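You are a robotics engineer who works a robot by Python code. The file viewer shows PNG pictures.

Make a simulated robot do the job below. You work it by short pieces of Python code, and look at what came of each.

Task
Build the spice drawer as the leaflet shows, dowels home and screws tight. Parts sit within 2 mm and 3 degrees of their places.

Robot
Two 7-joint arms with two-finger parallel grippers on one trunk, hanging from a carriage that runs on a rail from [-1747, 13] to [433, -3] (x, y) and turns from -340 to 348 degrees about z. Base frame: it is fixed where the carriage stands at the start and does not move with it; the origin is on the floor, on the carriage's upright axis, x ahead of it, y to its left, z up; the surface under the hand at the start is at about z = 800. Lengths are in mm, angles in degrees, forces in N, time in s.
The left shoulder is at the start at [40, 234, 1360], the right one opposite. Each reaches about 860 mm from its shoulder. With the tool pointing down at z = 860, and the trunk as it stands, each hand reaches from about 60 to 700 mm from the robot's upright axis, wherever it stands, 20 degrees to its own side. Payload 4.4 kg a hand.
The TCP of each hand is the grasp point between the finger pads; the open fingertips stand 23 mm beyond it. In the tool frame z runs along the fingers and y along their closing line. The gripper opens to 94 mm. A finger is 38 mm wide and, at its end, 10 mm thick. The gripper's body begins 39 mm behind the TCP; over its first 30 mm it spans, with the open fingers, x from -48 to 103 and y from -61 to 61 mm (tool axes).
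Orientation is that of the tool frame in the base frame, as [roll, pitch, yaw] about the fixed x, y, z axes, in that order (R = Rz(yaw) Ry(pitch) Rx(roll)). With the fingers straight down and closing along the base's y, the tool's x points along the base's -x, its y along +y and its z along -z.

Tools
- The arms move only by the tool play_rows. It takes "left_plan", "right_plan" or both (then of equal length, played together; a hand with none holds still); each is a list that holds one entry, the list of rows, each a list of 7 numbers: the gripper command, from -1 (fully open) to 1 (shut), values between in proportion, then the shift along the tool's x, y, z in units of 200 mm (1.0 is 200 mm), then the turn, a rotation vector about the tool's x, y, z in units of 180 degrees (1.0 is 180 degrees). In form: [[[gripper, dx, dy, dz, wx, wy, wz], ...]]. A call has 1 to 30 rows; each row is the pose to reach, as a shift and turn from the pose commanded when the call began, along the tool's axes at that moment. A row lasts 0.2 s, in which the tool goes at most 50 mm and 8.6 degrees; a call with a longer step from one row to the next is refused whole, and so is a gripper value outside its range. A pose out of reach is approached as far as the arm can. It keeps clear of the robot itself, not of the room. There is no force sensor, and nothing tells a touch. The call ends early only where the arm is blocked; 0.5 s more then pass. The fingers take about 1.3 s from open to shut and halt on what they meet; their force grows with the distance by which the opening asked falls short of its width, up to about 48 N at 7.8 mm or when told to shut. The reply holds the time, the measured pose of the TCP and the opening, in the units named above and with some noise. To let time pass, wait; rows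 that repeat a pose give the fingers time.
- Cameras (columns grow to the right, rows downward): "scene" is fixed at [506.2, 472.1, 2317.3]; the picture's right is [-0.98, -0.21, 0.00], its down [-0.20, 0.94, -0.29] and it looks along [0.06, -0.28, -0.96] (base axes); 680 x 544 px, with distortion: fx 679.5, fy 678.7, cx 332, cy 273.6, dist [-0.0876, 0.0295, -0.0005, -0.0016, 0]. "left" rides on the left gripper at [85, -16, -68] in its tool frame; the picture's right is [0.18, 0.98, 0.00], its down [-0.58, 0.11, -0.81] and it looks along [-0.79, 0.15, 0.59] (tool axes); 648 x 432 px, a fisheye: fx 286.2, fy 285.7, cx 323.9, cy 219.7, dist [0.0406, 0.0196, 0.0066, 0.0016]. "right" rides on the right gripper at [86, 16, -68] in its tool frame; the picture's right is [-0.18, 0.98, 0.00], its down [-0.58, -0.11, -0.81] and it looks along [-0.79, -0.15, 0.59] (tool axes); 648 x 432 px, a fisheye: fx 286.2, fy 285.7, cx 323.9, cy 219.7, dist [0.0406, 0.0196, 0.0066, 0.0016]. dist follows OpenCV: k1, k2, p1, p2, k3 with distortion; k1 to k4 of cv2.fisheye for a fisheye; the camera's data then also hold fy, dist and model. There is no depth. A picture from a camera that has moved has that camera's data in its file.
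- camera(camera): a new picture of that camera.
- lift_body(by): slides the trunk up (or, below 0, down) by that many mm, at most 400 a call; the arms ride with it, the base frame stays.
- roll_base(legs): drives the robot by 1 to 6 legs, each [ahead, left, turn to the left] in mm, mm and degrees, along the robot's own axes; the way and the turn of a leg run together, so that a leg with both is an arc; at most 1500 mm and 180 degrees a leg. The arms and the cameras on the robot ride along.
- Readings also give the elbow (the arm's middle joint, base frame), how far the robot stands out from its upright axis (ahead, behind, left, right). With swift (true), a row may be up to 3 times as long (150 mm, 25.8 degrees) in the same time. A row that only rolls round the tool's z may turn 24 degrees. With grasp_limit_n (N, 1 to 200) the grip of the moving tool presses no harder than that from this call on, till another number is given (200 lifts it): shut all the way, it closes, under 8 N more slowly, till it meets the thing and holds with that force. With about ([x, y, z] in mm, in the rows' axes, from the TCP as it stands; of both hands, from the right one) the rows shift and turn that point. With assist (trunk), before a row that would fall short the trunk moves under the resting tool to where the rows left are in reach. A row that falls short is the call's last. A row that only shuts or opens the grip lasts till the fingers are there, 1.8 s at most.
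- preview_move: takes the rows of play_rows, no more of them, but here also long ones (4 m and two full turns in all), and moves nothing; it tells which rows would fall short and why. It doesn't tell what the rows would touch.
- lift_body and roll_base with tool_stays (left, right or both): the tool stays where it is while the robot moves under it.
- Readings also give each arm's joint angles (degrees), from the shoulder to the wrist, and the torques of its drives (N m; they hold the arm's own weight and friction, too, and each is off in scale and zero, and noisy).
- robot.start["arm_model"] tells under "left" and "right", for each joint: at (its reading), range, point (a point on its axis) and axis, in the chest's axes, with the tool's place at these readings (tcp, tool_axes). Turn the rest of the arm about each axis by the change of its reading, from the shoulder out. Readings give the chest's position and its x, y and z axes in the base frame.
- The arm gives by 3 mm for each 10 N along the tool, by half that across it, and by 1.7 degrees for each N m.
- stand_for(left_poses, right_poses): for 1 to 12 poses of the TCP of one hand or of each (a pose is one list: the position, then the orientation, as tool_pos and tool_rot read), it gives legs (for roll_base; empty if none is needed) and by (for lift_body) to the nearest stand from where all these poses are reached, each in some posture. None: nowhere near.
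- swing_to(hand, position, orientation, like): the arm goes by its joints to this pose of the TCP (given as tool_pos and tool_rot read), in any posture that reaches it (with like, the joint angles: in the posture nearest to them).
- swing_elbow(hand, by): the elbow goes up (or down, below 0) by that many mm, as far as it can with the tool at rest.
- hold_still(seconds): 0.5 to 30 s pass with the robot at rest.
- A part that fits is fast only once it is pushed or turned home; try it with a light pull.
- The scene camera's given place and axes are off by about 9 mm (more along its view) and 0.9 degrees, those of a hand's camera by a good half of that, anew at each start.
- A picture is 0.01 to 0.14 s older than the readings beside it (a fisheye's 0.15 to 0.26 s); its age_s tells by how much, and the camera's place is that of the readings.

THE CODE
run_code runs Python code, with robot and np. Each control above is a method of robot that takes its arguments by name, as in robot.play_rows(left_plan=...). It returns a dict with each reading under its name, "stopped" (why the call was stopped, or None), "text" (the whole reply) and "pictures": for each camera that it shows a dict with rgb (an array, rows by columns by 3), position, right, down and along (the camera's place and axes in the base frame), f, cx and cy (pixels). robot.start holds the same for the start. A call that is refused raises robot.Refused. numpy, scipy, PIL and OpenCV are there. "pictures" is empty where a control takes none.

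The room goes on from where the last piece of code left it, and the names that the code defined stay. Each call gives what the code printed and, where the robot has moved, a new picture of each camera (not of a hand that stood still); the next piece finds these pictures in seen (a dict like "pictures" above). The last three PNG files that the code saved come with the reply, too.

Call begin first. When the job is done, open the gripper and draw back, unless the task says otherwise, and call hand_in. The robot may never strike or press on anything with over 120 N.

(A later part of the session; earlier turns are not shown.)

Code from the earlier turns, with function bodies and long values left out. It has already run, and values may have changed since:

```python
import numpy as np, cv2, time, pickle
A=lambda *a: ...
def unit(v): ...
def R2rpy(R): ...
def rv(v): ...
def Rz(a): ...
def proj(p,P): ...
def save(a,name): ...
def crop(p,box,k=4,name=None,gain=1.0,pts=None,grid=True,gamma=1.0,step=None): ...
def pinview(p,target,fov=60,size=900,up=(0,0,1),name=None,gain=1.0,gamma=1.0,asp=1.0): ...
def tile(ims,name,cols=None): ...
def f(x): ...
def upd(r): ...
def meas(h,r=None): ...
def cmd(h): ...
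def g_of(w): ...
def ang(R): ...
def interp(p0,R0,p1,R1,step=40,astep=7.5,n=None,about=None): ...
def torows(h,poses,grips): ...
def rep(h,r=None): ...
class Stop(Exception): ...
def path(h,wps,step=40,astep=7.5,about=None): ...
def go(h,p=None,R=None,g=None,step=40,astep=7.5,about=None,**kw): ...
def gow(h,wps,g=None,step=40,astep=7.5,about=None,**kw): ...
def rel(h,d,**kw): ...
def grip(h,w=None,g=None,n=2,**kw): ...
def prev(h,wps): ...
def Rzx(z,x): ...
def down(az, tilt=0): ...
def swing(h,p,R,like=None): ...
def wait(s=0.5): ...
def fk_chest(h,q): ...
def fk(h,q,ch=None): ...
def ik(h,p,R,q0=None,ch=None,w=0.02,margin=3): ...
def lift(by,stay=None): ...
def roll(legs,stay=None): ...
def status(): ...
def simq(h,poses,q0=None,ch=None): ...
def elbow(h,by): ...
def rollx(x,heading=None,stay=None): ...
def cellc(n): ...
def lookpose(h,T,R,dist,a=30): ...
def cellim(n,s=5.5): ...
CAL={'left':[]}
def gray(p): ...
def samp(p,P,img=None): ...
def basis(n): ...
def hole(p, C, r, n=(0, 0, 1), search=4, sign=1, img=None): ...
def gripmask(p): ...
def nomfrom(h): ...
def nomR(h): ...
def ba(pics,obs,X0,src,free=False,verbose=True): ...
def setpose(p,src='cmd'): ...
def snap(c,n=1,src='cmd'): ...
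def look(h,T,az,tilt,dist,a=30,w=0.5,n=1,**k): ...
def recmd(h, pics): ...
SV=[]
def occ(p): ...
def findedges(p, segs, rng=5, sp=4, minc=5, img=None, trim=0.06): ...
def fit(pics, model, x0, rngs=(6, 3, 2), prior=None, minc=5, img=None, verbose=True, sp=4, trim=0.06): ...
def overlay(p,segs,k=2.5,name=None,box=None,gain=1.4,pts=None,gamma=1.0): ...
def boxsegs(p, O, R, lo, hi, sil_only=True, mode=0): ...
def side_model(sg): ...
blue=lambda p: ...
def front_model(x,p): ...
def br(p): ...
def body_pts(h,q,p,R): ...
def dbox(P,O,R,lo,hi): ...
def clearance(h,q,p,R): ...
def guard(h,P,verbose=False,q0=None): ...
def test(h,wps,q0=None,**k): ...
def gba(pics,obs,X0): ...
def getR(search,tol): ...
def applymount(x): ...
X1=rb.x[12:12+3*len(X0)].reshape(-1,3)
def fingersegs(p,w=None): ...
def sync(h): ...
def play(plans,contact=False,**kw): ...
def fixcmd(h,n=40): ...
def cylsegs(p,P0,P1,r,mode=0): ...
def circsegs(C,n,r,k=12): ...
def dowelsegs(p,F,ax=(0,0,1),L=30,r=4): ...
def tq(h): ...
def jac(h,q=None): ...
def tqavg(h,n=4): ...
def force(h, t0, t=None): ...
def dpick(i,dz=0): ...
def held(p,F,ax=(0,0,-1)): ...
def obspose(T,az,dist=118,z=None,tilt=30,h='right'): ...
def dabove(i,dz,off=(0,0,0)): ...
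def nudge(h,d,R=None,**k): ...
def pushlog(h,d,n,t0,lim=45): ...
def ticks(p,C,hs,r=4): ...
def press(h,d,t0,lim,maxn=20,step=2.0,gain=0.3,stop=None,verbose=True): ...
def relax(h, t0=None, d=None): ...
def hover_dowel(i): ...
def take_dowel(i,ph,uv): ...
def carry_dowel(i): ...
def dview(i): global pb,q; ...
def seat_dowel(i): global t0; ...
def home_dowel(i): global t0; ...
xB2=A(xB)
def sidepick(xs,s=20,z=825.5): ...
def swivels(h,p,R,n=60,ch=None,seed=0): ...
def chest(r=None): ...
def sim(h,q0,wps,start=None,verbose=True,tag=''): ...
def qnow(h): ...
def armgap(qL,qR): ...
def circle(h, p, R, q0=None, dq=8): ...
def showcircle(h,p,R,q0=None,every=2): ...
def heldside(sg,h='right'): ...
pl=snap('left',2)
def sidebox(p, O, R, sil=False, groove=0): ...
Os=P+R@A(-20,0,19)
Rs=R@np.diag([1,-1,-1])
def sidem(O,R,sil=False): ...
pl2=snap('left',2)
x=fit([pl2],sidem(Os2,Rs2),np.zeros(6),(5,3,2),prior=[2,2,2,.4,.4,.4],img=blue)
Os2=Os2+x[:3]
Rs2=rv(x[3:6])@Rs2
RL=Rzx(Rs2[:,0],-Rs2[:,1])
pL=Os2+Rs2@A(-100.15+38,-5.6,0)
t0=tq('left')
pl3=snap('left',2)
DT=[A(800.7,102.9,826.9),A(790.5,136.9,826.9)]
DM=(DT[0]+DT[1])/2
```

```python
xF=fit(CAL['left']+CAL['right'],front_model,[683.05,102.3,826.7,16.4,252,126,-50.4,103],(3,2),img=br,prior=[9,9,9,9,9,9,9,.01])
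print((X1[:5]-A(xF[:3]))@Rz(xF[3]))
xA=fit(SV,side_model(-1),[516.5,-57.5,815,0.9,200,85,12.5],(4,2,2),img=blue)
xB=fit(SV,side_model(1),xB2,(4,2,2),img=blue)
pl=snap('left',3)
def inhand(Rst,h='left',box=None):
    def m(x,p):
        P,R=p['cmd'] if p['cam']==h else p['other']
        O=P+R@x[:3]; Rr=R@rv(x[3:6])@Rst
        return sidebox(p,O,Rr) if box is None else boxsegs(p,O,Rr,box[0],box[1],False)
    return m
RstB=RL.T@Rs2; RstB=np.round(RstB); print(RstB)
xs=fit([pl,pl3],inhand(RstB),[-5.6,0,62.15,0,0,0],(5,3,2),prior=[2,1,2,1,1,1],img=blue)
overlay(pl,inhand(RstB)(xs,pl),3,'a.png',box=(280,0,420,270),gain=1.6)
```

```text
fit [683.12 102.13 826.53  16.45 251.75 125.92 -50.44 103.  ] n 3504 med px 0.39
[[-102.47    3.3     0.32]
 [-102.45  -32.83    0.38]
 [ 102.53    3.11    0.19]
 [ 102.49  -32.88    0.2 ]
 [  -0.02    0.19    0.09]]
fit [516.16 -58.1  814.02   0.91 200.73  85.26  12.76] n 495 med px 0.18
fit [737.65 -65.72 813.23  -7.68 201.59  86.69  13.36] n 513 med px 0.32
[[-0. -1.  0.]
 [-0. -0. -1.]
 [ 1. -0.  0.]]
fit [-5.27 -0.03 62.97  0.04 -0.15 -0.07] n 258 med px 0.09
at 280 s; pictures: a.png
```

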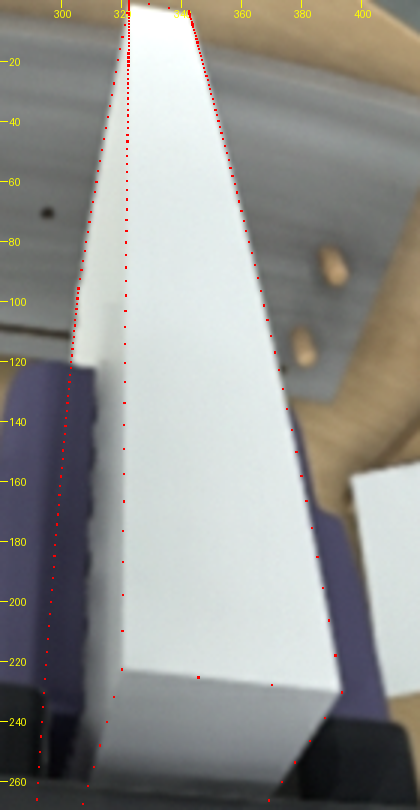

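```python
lib14=r'''
FL,FW,FT=251.75,125.9,26.5
FHOLES=A([[102.5,-32.85,0],[102.5,3.2,0],[-102.5,-32.85,0],[-102.5,3.2,0],[0,0.1,0]])
def frontsegs(p,O,R,dowels=(),sil=True):
    S=boxsegs(p,O,R,[-FL/2,-FW/2,-FT],[FL/2,FW/2,0],sil)
    S.append((O+R@A(-92,-50.4,0),O+R@A(92,-50.4,0),'d'))
    for i in dowels: S+=cylsegs(p,O+R@(FHOLES[i]+A(0,0,2)),O+R@(FHOLES[i]+A(0,0,16)),4)
    return S
def maskbox(p,O,R,lo,hi,grow=3):
    # add a box to the picture's mask of hidden places
    m=np.zeros(p['rgb'].shape[:2],np.uint8); lo=A(lo);hi=A(hi)
    for ax in range(3):
        a,b=[i for i in range(3) if i!=ax]
        for s in (lo,hi):
            C=[]
            for u,v in [(lo[a],lo[b]),(hi[a],lo[b]),(hi[a],hi[b]),(lo[a],hi[b])]:
                P=np.zeros(3);P[ax]=s[ax];P[a]=u;P[b]=v;C.append(P)
            pts=np.concatenate([np.linspace(C[i],C[(i+1)%4],20) for i in range(4)])
            cv2.fillPoly(m,[np.clip(proj(p,O+pts@R.T),-2000,2000).round().astype(np.int32)],1)
    q=dict(p); q['occ']=occ(p)|(cv2.dilate(m,np.ones((2*grow+1,2*grow+1)))>0); return q
SLO,SHI=[-100.15,-42.6,-7.4],[100.15,42.6,7.4]
'''
open('lib14.py','w').write(lib14); exec(lib14)
def sidepose(xs,Rst,pose): P,R=pose; return P+R@xs[:3],R@rv(xs[3:6])@Rst
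def toolfor(xs,Rst,O,Rr):
    R=Rr@(rv(xs[3:6])@Rst).T; return O-R@xs[:3],R
def sidetarget(OF,RF,sg,h):
    # sg=+1: side at the +u end. h: gap between side's end and the front
    Rr=RF@np.array([[0,0,-1],[0,-sg,0],[-sg,0,0]]).T.astype(float)
    return OF+RF@A(sg*102.5,-62.95+42.75,100.15+h),Rr
OF=A(693.5,105,826.7); RF=Rz(16.7)
pr,Rr=obspose(DM,335,125)
gow('right',[(pr+A(0,0,60),Rr),(pr,Rr)])
O,Rr=sidetarget(OF,RF,1,55); print(np.linalg.det(Rr)); tp,tR=toolfor(xs,RstB,O,Rr); print(tp,R2rpy(tR))
go('left',tp,tR,step=25); wait(.5)
def measure_front(p,OF,RF,masks,dowels=(),prior=(5,5,.7,.05,.05,1),rngs=(6,3,2)):
    for m in masks: p=maskbox(p,*m)
    x=fit([p],lambda x,p:frontsegs(p,OF+x[:3],rv(x[3:6])@RF,dowels),np.zeros(6),rngs,prior=prior,img=br)
    return OF+x[:3],rv(x[3:6])@RF
pl=snap('left',3)
OF1,RF1=measure_front(pl,OF,RF,[sidepose(xs,RstB,pl['cmd'])+(SLO,SHI)])
print(OF1,R2rpy(RF1), hole(pl,OF1,2.3))
overlay(pl,frontsegs(pl,OF1,RF1,(0,1)),3,'a.png',box=(80,0,480,230),gain=1.6,pts=fit.E[0][2])
```

```text
right t=281.3 pos [911.7  76.3 876.1] err [-1.39  0.22 -0.8 ] rerr [-0.11  0.16  0.1 ] open 94.3 q [43, 17, -78, 38, 95, -66, -119] 
0.9999999999999996
[ 796.01  119.99 1044.83] [179.96  -0.15 106.63]
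left t=283.3 pos [ 796.9  119.9 1043.4] err [ 0.89 -0.09 -1.43] rerr [ 0.03  0.05 -0.13] open 14.9 q [44, 4, -78, 86, 44, -92, -26] 
fit [-0.1  -1.71  0.04 -0.   -0.    0.3 ] n 100 med px 0.07
[693.4  103.29 826.74] [-0. -0. 17.] (array([693.09, 103.39, 826.74]), np.float64(2.109286718786441), 0.11841234995205822, 52.531669201202035)
at 284 s; pictures: scene, right, left, a.png
```

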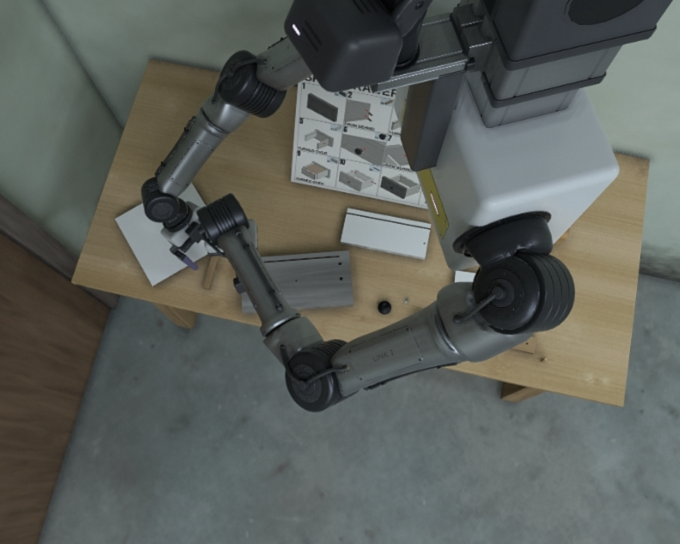

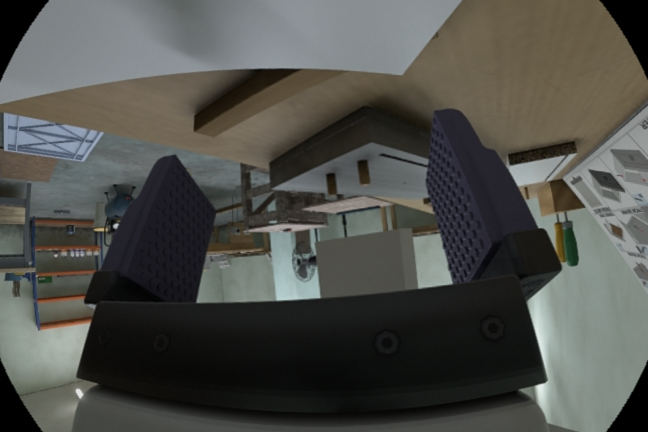

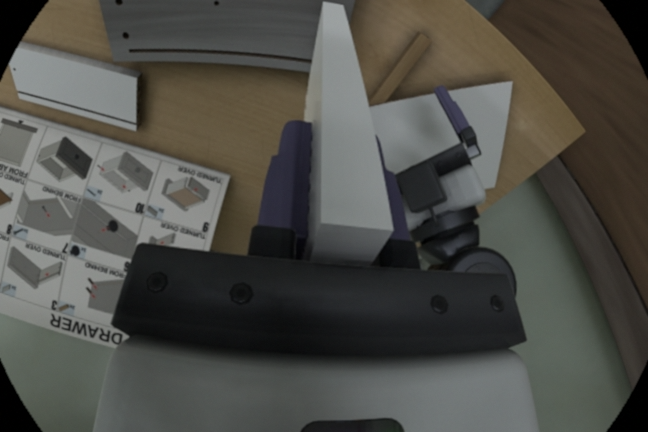

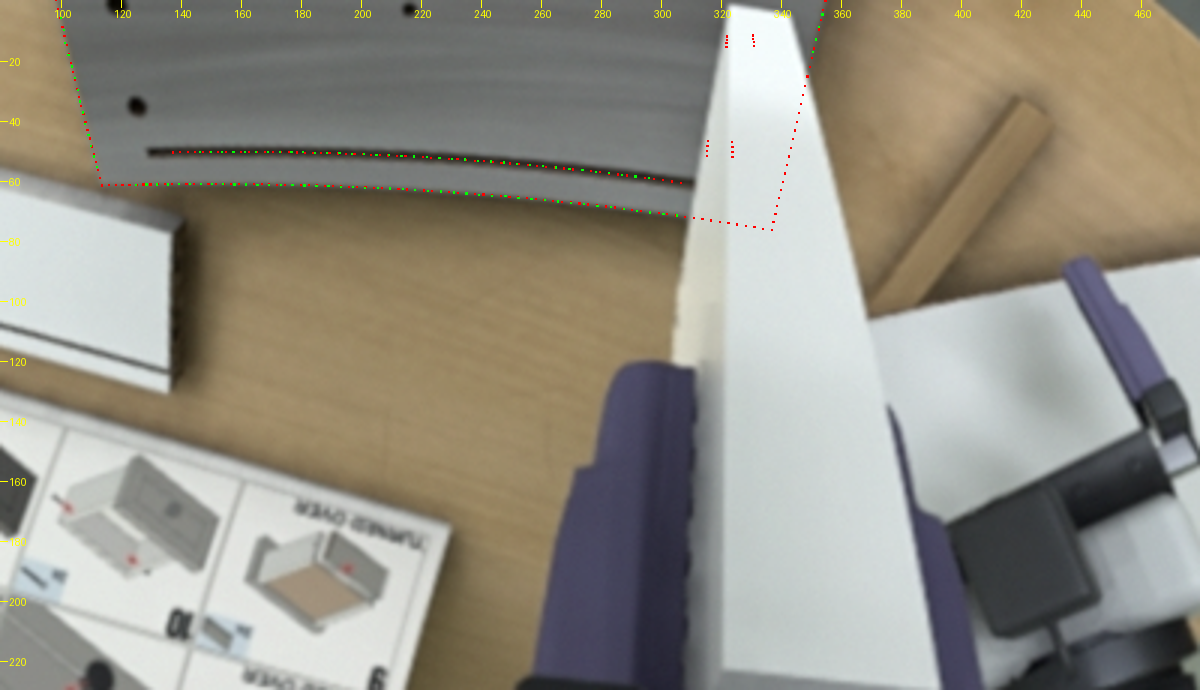

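```python
OF,RF=OF1,RF1
O,Rr=sidetarget(OF,RF,1,23); tp,tR=toolfor(xs,RstB,O,Rr)
go('left',tp,tR,step=8); wait(.5)
def checkleft(sg,Rst,dowels):
    pl=snap('left',3); Os,Rs=sidepose(xs,Rst,pl['cmd'])
    O1,R1=measure_front(pl,OF,RF,[(Os,Rs,SLO,SHI)]+EXTRA,rngs=(4,2))
    for i,y in zip(dowels,(12.65,-23.4)):
        print('left cam: hole - dowel (u,v,w)',R1.T@(Os+Rs@A(100.15,sg*y,0)-O1)-FHOLES[i])
    return pl,O1,R1
EXTRA=[]
pl,O1,R1=checkleft(1,RstB,(0,1))
q=snap('right',3); Os,Rs=sidepose(xs,RstB,cmd('left'))
overlay(q,frontsegs(q,O1,R1,(0,1),False)+sidebox(q,Os,Rs),7,'a.png',box=(260,95,440,260),gain=2.2)
```

```text
left t=285.0 pos [ 795.1  119.6 1012.3] err [-0.73  0.76 -0.57] rerr [0.1  0.18 0.17] open 14.9 q [43, 4, -80, 82, 42, -88, -27] 
fit [ 0.55  0.78  0.05 -0.   -0.   -0.27] n 111 med px 0.07
left cam: hole - dowel (u,v,w) [-0.59 -0.11 22.94]
left cam: hole - dowel (u,v,w) [-0.76 -0.11 22.94]
at 286 s; pictures: scene, left, a.png
```

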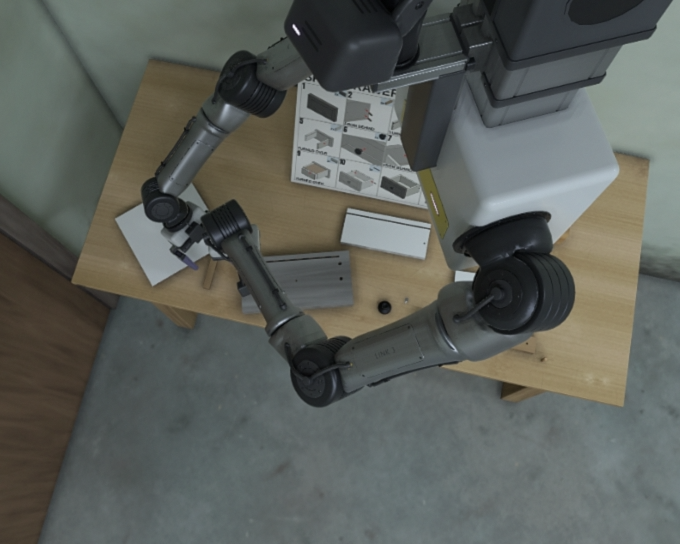

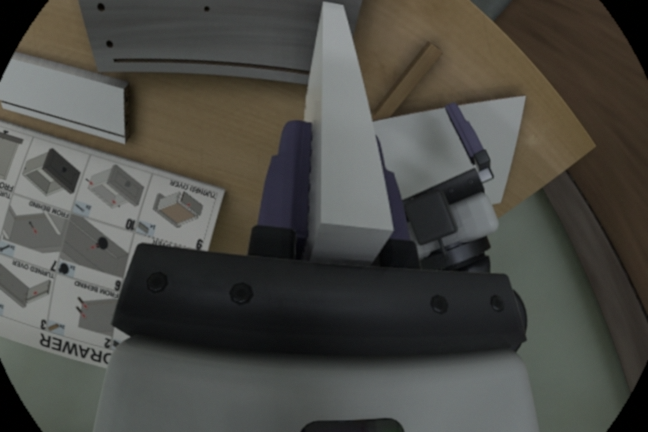

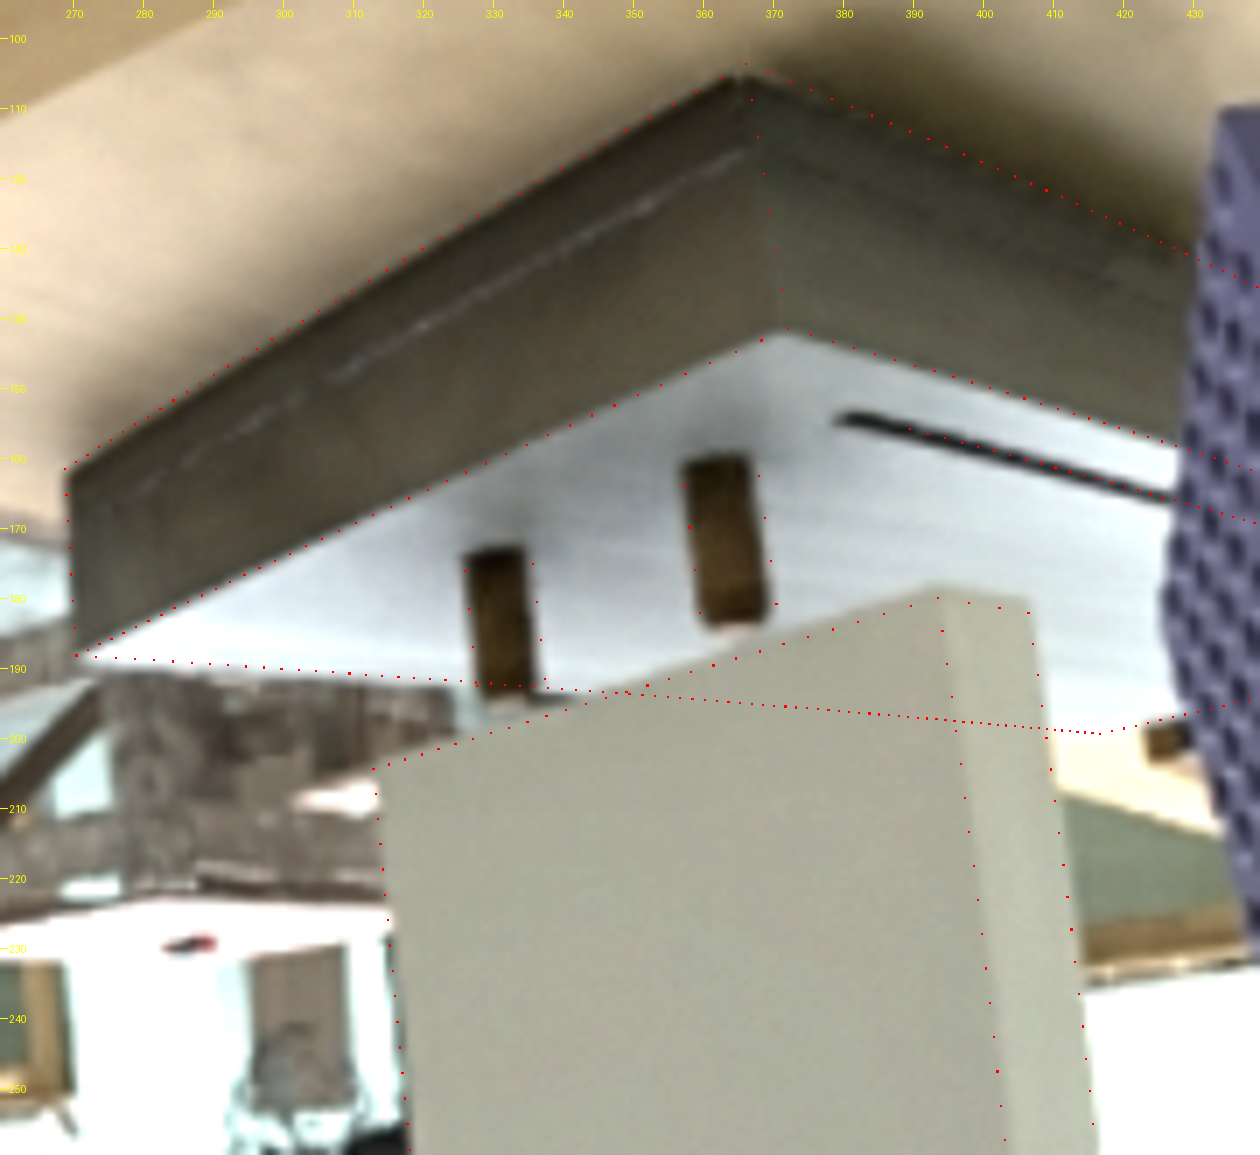

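```python
nudge('left',RF@A(0.7,1.2,0),R=Rz(-0.2)@cmd('left')[1]); wait(.5)
pl,O1,R1=checkleft(1,RstB,(0,1)); t0=tqavg('left',3)
press('left',[0,0,-1],t0,14,maxn=7,step=1.5)
q=snap('right',3); crop(q,(290,130,440,230),7,'a.png',gain=2.2)
```

```text
left t=286.4 pos [ 797.1  120.3 1012. ] err [ 0.95  0.11 -0.87] rerr [0.13 0.08 0.36] open 14.9 q [43, 4, -80, 81, 42, -88, -27] 
fit [-0.62  0.89 -0.2  -0.   -0.   -0.46] n 111 med px 0.07
left cam: hole - dowel (u,v,w) [ 1.23  1.   23.19]
left cam: hole - dowel (u,v,w) [ 1.06  1.   23.19]
 pos [ 797.4  120.3 1009.5] err [ 1.25  0.11 -1.87] F [ 1. -2. -2.]
 pos [ 796.3  120.3 1009.5] err [ 0.57 -0.38 -0.37] F [1. 1. 1.]
 pos [ 795.9  121.8 1007. ] err [ 0.17  1.12 -1.37] F [ 1. -1. -2.]
 pos [ 796.2  120.5 1006.7] err [ 0.47 -0.18 -0.17] F [ 1. -2. -0.]
 pos [ 796.2  120.1 1006.3] err [ 0.91 -1.04  0.93] F [ 3. -0. -4.]
 pos [ 795.4  120.4 1005.4] err [ 1.12 -0.84  1.53] F [ 2.  0. -6.]
 pos [ 795.3  120.5 1004.9] err [ 1.02 -0.74  2.53] F [ 1. -0. -8.]
at 292 s; pictures: scene, left, a.png
```

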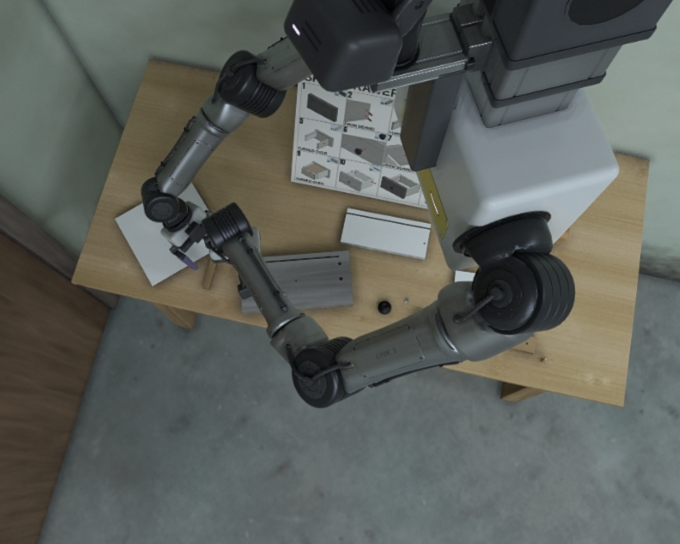

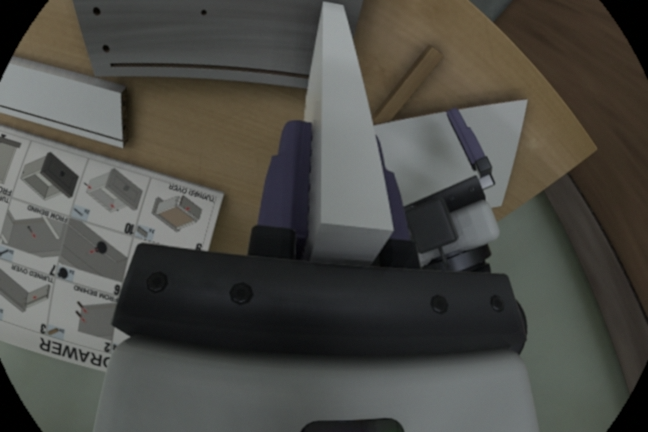

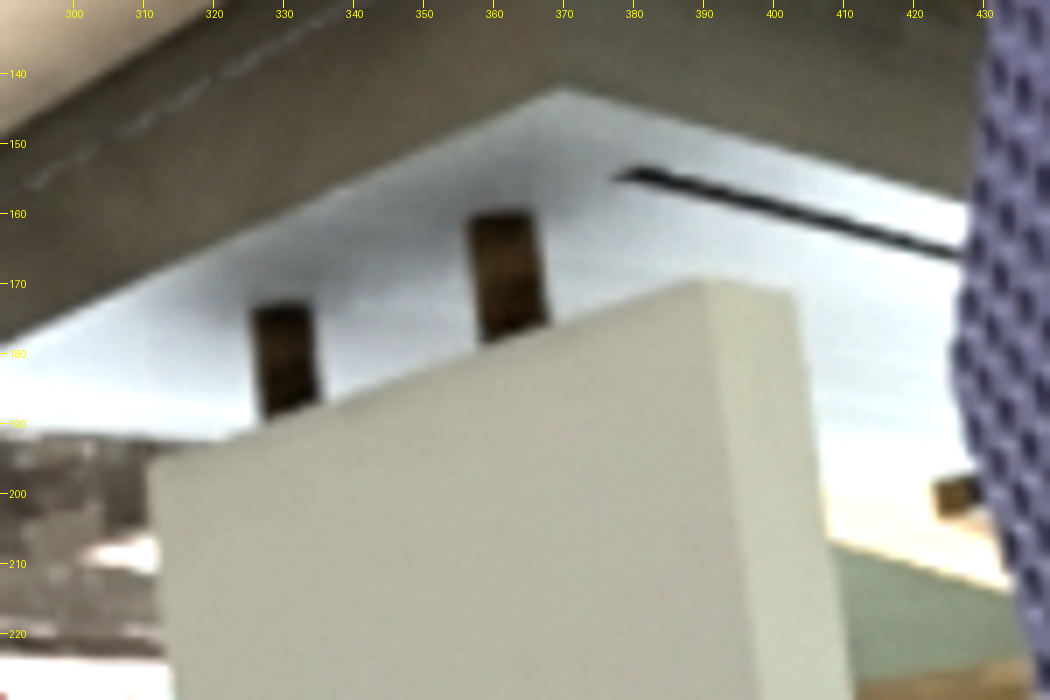

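```python
o=press('left',[0,0,-1],t0,62,maxn=14,step=2.5)
q=snap('right',3); crop(q,(290,130,440,230),7,'a.png',gain=2.2)
```

```text
pos [ 795.7  121.  1003.9] err [ 1.42 -0.24  4.03] F [  0.   0. -12.]
 pos [ 796.1  120.5 1003.7] err [ 1.82 -0.74  6.33] F [  4.  -1. -16.]
 pos [ 796.3  121.7 1002.5] err [3.17 0.29 7.63] F [ -0.  -0. -17.]
 pos [ 796.2  120.8 1000.5] err [ 3.07 -0.61  8.13] F [  1.   0. -23.]
 pos [ 795.9  120.8 1000.1] err [ 2.77 -0.61 10.23] F [  0.   1. -25.]
 pos [796.5 120.8 999.7] err [ 3.37 -0.61 12.33] F [  1.   1. -29.]
 pos [796.5 120.9 998.6] err [ 3.37 -0.51 13.73] F [  6.  -1. -35.]
 pos [795.5 121.1 997.6] err [ 4.17 -0.5  15.23] F [  2.  -0. -37.]
 pos [794.9 120.  998.1] err [ 4.31 -1.71 18.23] F [  1.  -1. -39.]
 pos [794.6 120.5 997. ] err [ 4.01 -1.21 19.63] F [  1.  -1. -44.]
 pos [795.7 119.7 996.6] err [ 5.11 -2.01 21.73] F [  2.  -1. -48.]
 pos [795.9 120.  993.6] err [ 5.91 -1.95 21.23] F [  1.  -1. -49.]
 pos [795.5 120.6 993.2] err [ 5.51 -1.35 23.33] F [  5.  -2. -54.]
 pos [795.7 119.9 991.1] err [ 7.28 -2.78 23.73] F [  4.  -2. -57.]
at 299 s; pictures: scene, left, a.png
```

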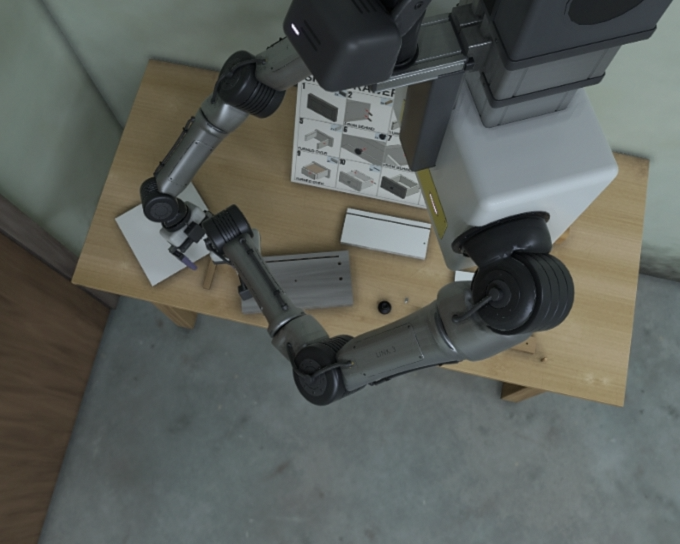

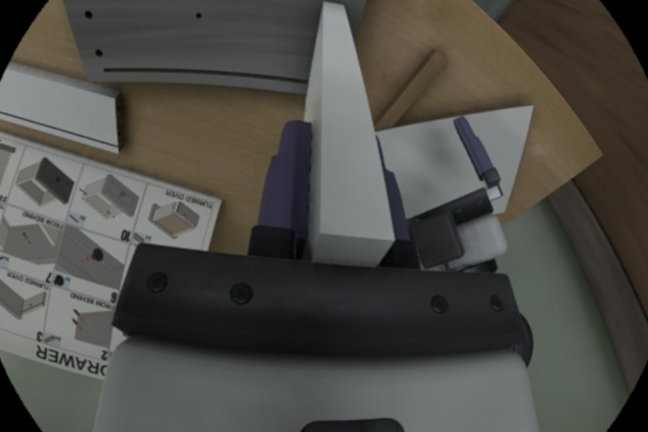

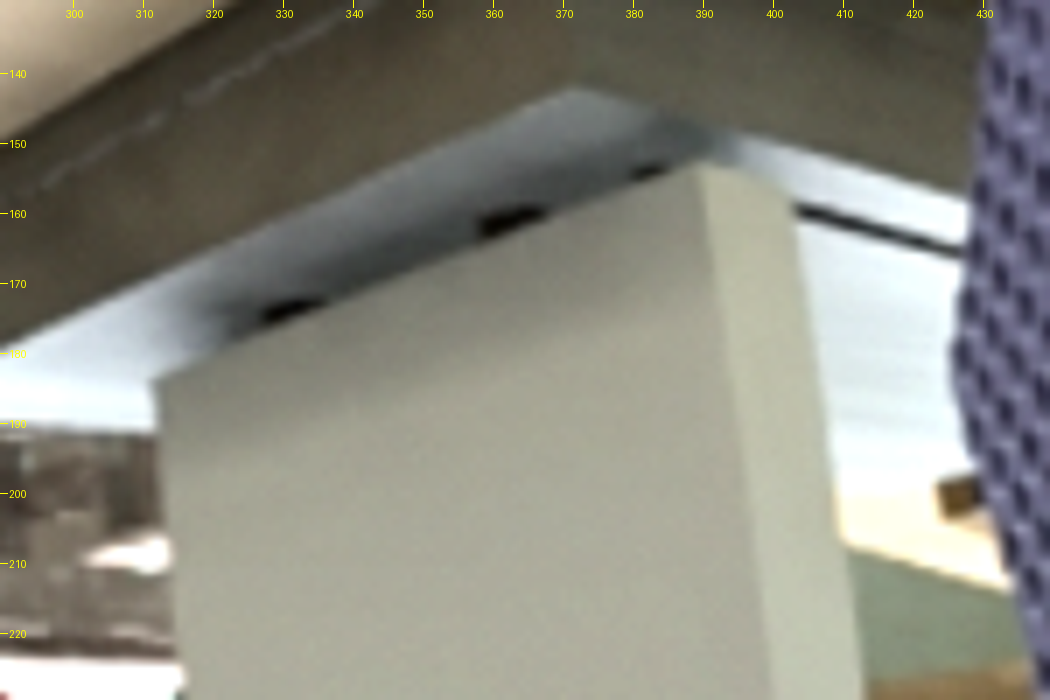

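```python
nudge('left',[-0.8,0.4,0],quiet=True,contact=True)
o=press('left',[0,0,-1],t0,72,maxn=5,step=2.2)
q=snap('right',3); crop(q,(290,130,440,230),7,'a.png',gain=2.2)
```

```text
pos [795.5 120.3 991.5] err [ 7.88 -2.78 26.33] F [ -1.   1. -59.]
left t=301.2 pos [791.7 119.9 991.2] err [ 4.08 -3.18 28.23] rerr [-0.28  0.06  0.36] open 15.0 q [41, 4, -80, 79, 41, -86, -28] STOPPED stopped in row 2 (left hand): the arm was blocked; the commanded pose is now the measured one
time: 301.2
left_tool_pos: [791.7, 119.9, 991.2]
left_tool_rot: [-179.9, 0.1, 107.1]
left_opening: 15.0
left_joint angles: [41.2, 3.7, -80.0, 79.3, 41.3, -85.8, -27.9]
left_joint torques: [15.04, -4.69, 8.02, 6.41, -0.53, 0.38, 0.19]
left_elbow: [547.2, 334.9, 1198.6]
right_tool_pos: [911.8, 76.6, 876.4]
right_tool_rot: [179.7, 29.9, -25.0]
right_opening: 94.3
right_joint angles: [43.5, 17.7, -77.6, 39.0, 94.5, -65.4, -118.5]
right_joint torques: [17.28, -0.71, 2.75, 1.18, 0.65, -0.47, -0.22]
right_elbow: [813.4, -146.4, 1218.2]
left joints allow a turn about the tool's z of: [160.0, -150.0]
t
Traceback (most recent call last):
  File "code68", line 3, in <module>
    o=press('left',[0,0,-1],t0,72,maxn=5,step=2.2)
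  File "code41", line 4, in nudge
    return play({h:(interp(p,R0,p+A(d),R,step=3)+[(p+A(d),R)],ST['grip'][h])},**k)
Stop: stopped in row 2 (left hand): the arm was blocked; the commanded pose is now the measured one
at 301 s; pictures: scene, left
```

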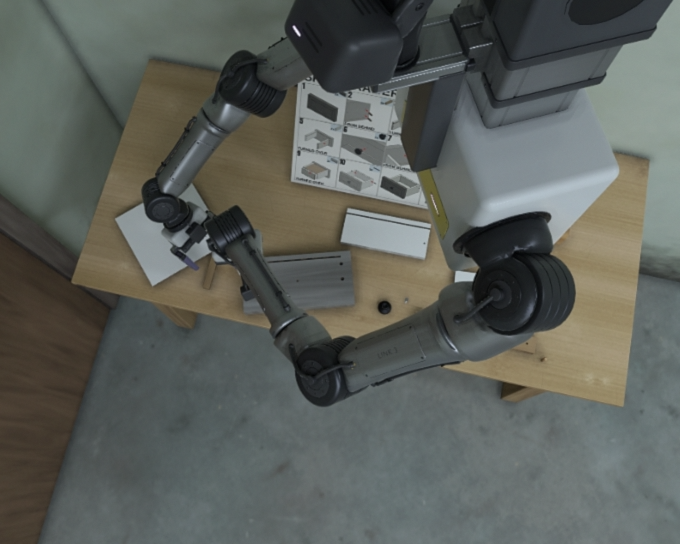

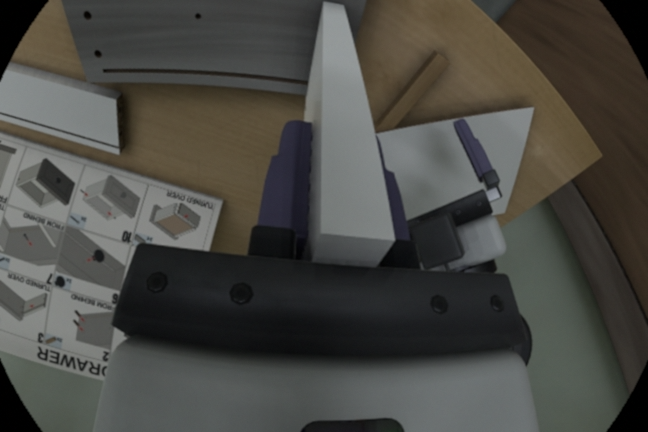

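```python
wait(.5); q=snap('right',4); pl=snap('left',2)
xs2=fit([pl],inhand(RstB),xs,(8,3,2),prior=[2,1,3,1,1,1],img=blue)
Os,Rs=sidepose(xs2,RstB,pl['cmd'])
O1,R1=measure_front(pl,OF+A(-4,0,0),RF,[(Os,Rs,SLO,SHI)])
print(O1,R2rpy(R1), R1.T@(Os+Rs@A(100.15,12.65,0)-O1)-FHOLES[0])
crop(q,(290,130,440,210),9,'a.png',gain=2.2)
```

```text
fit [-4.92 -0.02 60.88  0.04  0.07 -0.07] n 133 med px 0.08
fit [ 0.14  0.06 -0.01 -0.   -0.    0.14] n 118 med px 0.05
[689.55 103.35 826.72] [-0.01 -0.   17.14] [-0.36  0.83  3.45]
at 302 s; pictures: scene, a.png
```

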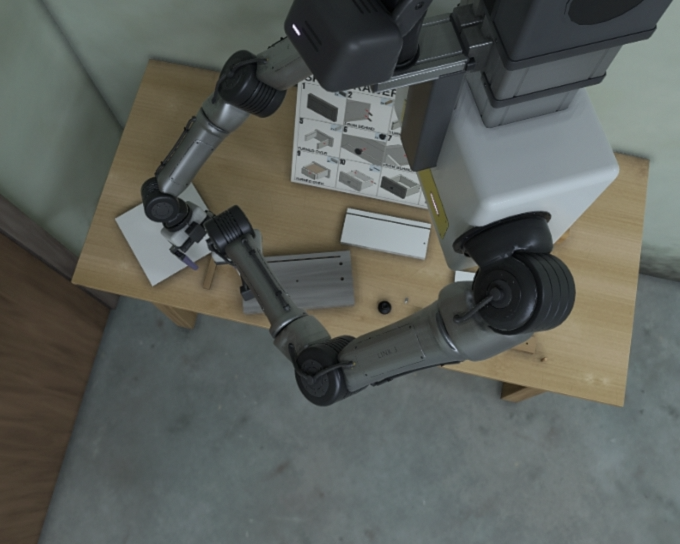

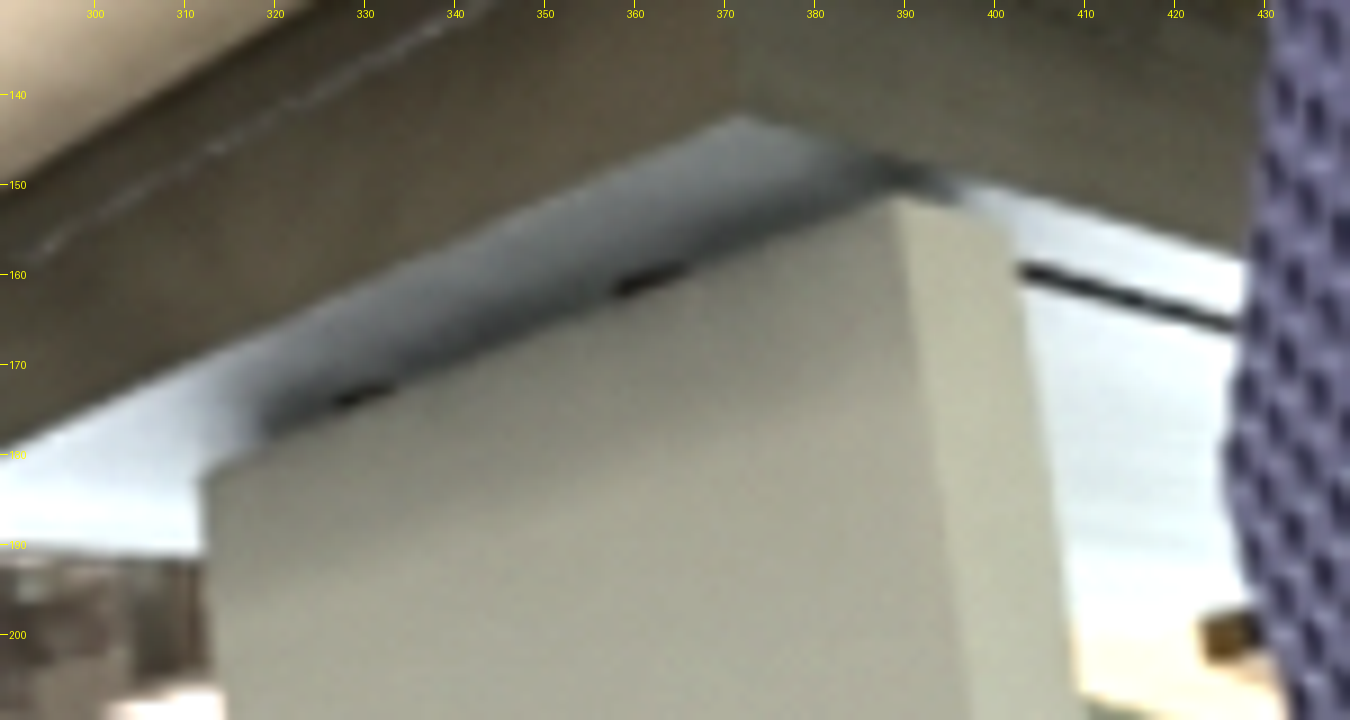

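```python
OF,RF=O1,R1
grip('left',50); rel('left',[0,0,75],step=15); 
gow('left',[([700,200,1090],None),([600,220,1020],down(150,10))])
TB=OF+RF@A(102.5,-14.85,200.3+3); print(TB)
Rp=down(286.9)
grip('right',g=1,quiet=True)
sim('right',qnow('right'),[([910,60,1000],down(325,15)),([880,90,1100],Rp),(TB+A(0,0,60),Rp),(TB+A(0,0,23),Rp)])
```

```text
left t=303.1 pos [792.9 118.4 991.2] err [ 1.2 -1.5  0. ] rerr [ 0.03 -0.1   0.  ] open 49.9 q [41, 4, -80, 79, 41, -86, -28] 
left t=305.1 pos [ 793.1  118.3 1063.3] err [ 1.4 -1.6 -2.9] rerr [ 0.03 -0.1   0.  ] open 49.9 q [45, 5, -77, 89, 45, -95, -24] 
left t=307.5 pos [ 601.3  219.3 1018.1] err [ 1.3 -0.7 -1.9] rerr [-0.14 -0.04  0.08] open 49.9 q [18, 36, -68, 123, 28, -85, 14] 
[ 791.86  119.4  1030.03]
 right [ 910.   60. 1000.] q [50, 37, -82, 84, 74, -66, -73] elb [ 854. -254. 1278.] clr 84 elbow/wall e 0 mg 49
 right [ 880.   90. 1100.] q [55, 35, -79, 102, 60, -86, -14] elb [ 870. -235. 1299.] clr 82 elbow/wall e 0 mg 29
 right [ 792.  119. 1090.] q [51, 29, -82, 109, 55, -90, -1] elb [ 855. -201. 1270.] clr 118 elbow/wall e 0 mg 25
 right [ 792.  119. 1053.] q [49, 28, -84, 105, 52, -86, -3] elb [ 846. -200. 1257.] clr 138 elbow/wall e 0 mg 29
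at 309 s; pictures: scene, right, left
```

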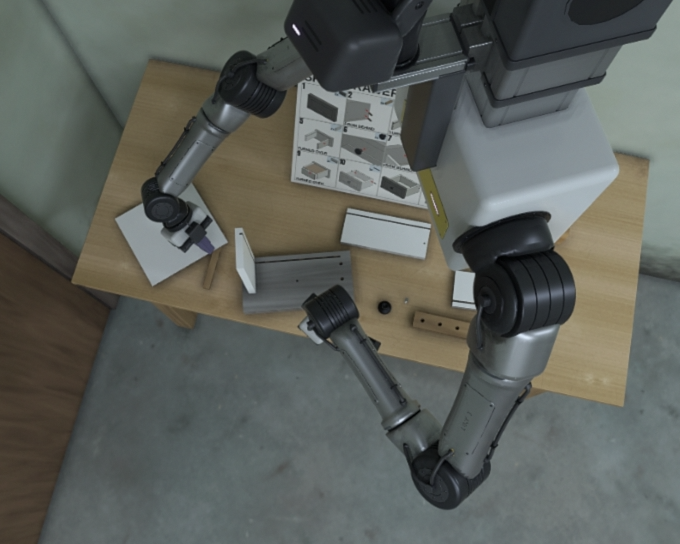

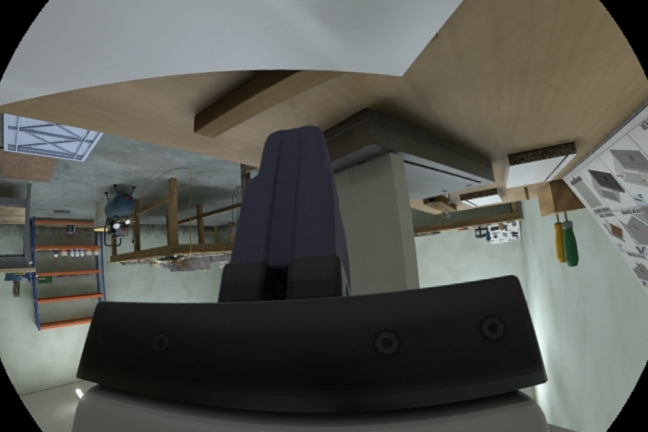

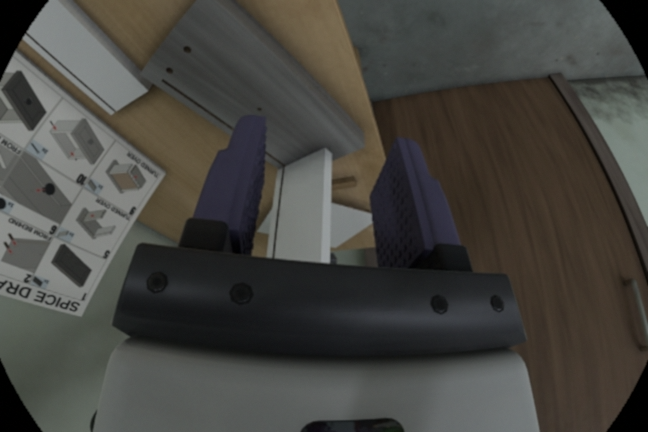

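```python
gow('right',[([915,60,1000],down(325,15)),([890,90,1100],Rp),(TB+A(0,0,55),Rp)]); grip('right',40,quiet=True)
pl_,Rl_=obspose(TB*A(1,1,0)+A(0,0,827),150,150,z=882,h='left'); grip('left',94,quiet=True)
gow('left',[(pl_+A(0,0,50),Rl_),(pl_,Rl_)]); wait(.5)
pr=snap('right',2)
O,Rr=sidetarget(OF,RF,1,3)
x=fit([pr],sidem(O,Rr),np.zeros(6),(8,4,2),prior=[3,3,2,.3,.3,.5],img=blue)
pl=snap('left',3); u,v=proj(pl,TB*A(1,1,0)+A(0,0,827))[0]
tile([overlay(pr,sidem(O,Rr)(x,pr),2.5,box=(200,0,440,300)),crop(pl,(u-70,v-45,u+70,v+45),7,gain=1.8)],'a.png')
```

```text
right t=312.3 pos [ 790.7  119.5 1083.3] err [-1.16  0.1  -1.73] rerr [-0.22  0.04 -0.  ] open 0.0 q [54, 29, -86, 108, 56, -88, 0] 
left t=316.7 pos [667.8 199.7 880.3] err [ 2.18 -1.05 -1.7 ] rerr [ 0.18  0.13 -0.05] open 94.0 q [14, 28, -69, 92, 21, -42, 6] 
fit [ 2.78 -0.56  1.56 -0.16 -0.21 -0.42] n 112 med px 0.16
at 317 s; pictures: scene, right, left, a.png
```

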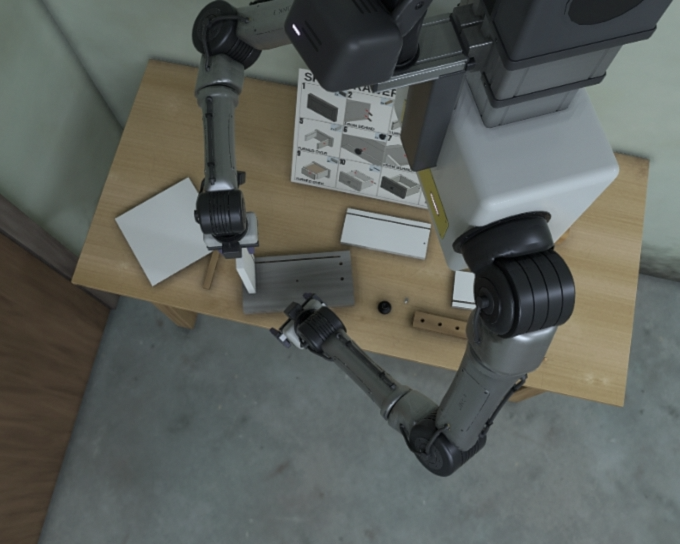

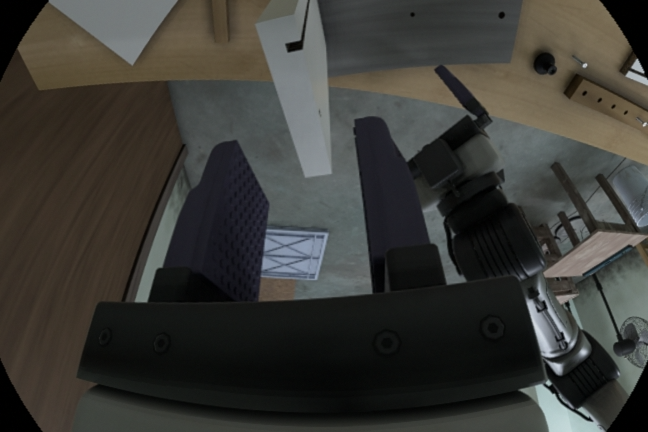

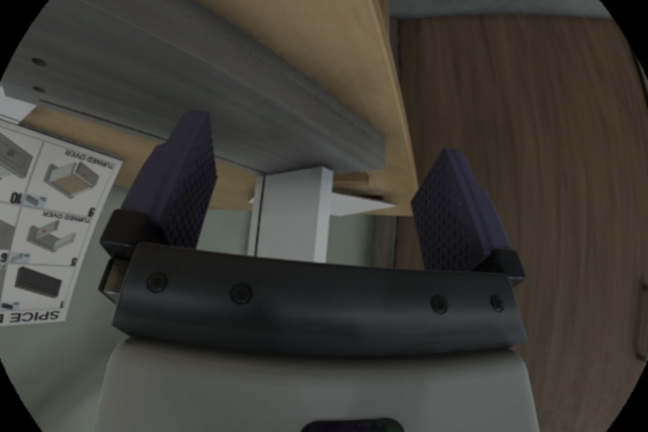

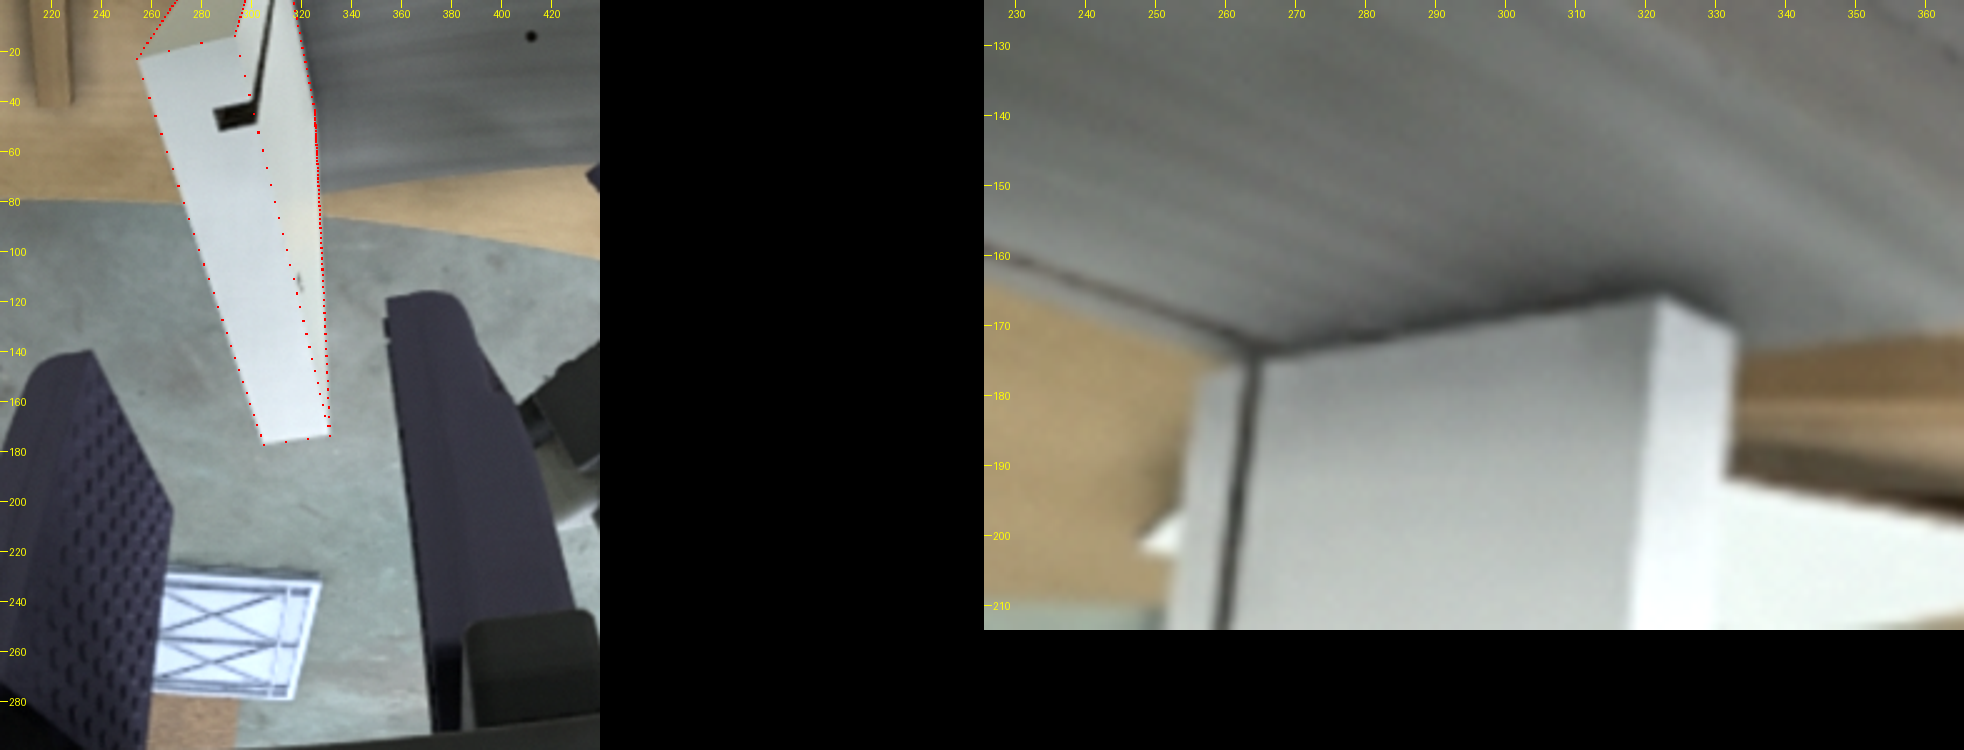

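```python
O2=O+x[:3]; R2=rv(x[3:6])@Rr
tp=O2+R2@A(-100.15+37,-5.5,0); tR=Rzx([0,0,-1],R2[:,1])
go('right',tp+A(0,0,70),tR,step=15,quiet=True); go('right',tp,tR,step=10); grip('right',22,quiet=True); grip('right',g=1)
t0=tqavg('right',3)
def press(h,d,t0,lim,maxn=20,step=2.0,gain=0.3,stop=None,verbose=True,maxerr=26):
    d=unit(d); lat=np.zeros(3); out=[]
    for i in range(maxn):
        nudge(h,d*step+lat,quiet=True,contact=True); p,R=meas(h); F=force(h,t0)[:3]; fa=F@d; fl=F-fa*d
        lat=-fl*gain*(np.linalg.norm(fl)>2); n=np.linalg.norm(lat); lat*=min(1,2.0/max(n,1e-6))
        out.append((p,F))
        if verbose: print(' pos',p,'err',p-cmd(h)[0],'F',F.round(0))
        if fa>lim or (stop and stop(p,F)) or np.linalg.norm(p-cmd(h)[0])>maxerr: break
    return out
o=press('right',[0,0,-1],t0,75,maxn=16,step=2.5)
pl2=snap('left',3); tile([crop(p_,(u-70,v-30,u+70,v+30),7,gain=1.8) for p_ in (pl,pl2)],'a.png',1)
```

```text
right t=319.7 pos [794.2 119.1 992.9] err [-0.2  -0.08 -1.66] rerr [-0.22  0.04  0.18] open 40.2 q [47, 26, -89, 96, 50, -78, -5] 
right t=321.7 pos [794.1 119.1 993. ] err [-0.3  -0.08 -1.56] rerr [-0.22  0.04  0.28] open 14.5 q [47, 26, -89, 96, 50, -78, -5] 
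 pos [794.3 119.2 993. ] err [-0.1   0.02  0.94] F [ 2.  4. -7.]
 pos [794.2 119.2 993. ] err [0.47 1.09 3.44] F [  1.   2. -13.]
 pos [794.2 119.1 993. ] err [0.92 1.64 5.94] F [  4.   4. -18.]
 pos [794. 119. 993.] err [1.99 2.63 8.44] F [  5.   9. -25.]
 pos [794.  118.9 993. ] err [ 2.93  4.29 10.94] F [  4.   5. -29.]
 pos [794.  118.8 993. ] err [ 4.08  5.66 13.44] F [  4.   6. -36.]
 pos [793.9 118.6 992.9] err [ 5.02  7.17 15.84] F [  4.   5. -40.]
 pos [793.4 119.7 994.5] err [ 5.85  9.63 19.94] F [  5.   2. -46.]
 pos [792.7 118.9 993.3] err [ 6.5   9.44 21.24] F [  6.   4. -50.]
 pos [791.4 118.3 991.1] err [ 6.89  9.91 21.54] F [  3.   3. -51.]
 pos [791.4 118.2 991.1] err [ 7.79 10.8  24.04] F [  3.   1. -54.]
at 330 s; pictures: scene, right, left, a.png
```

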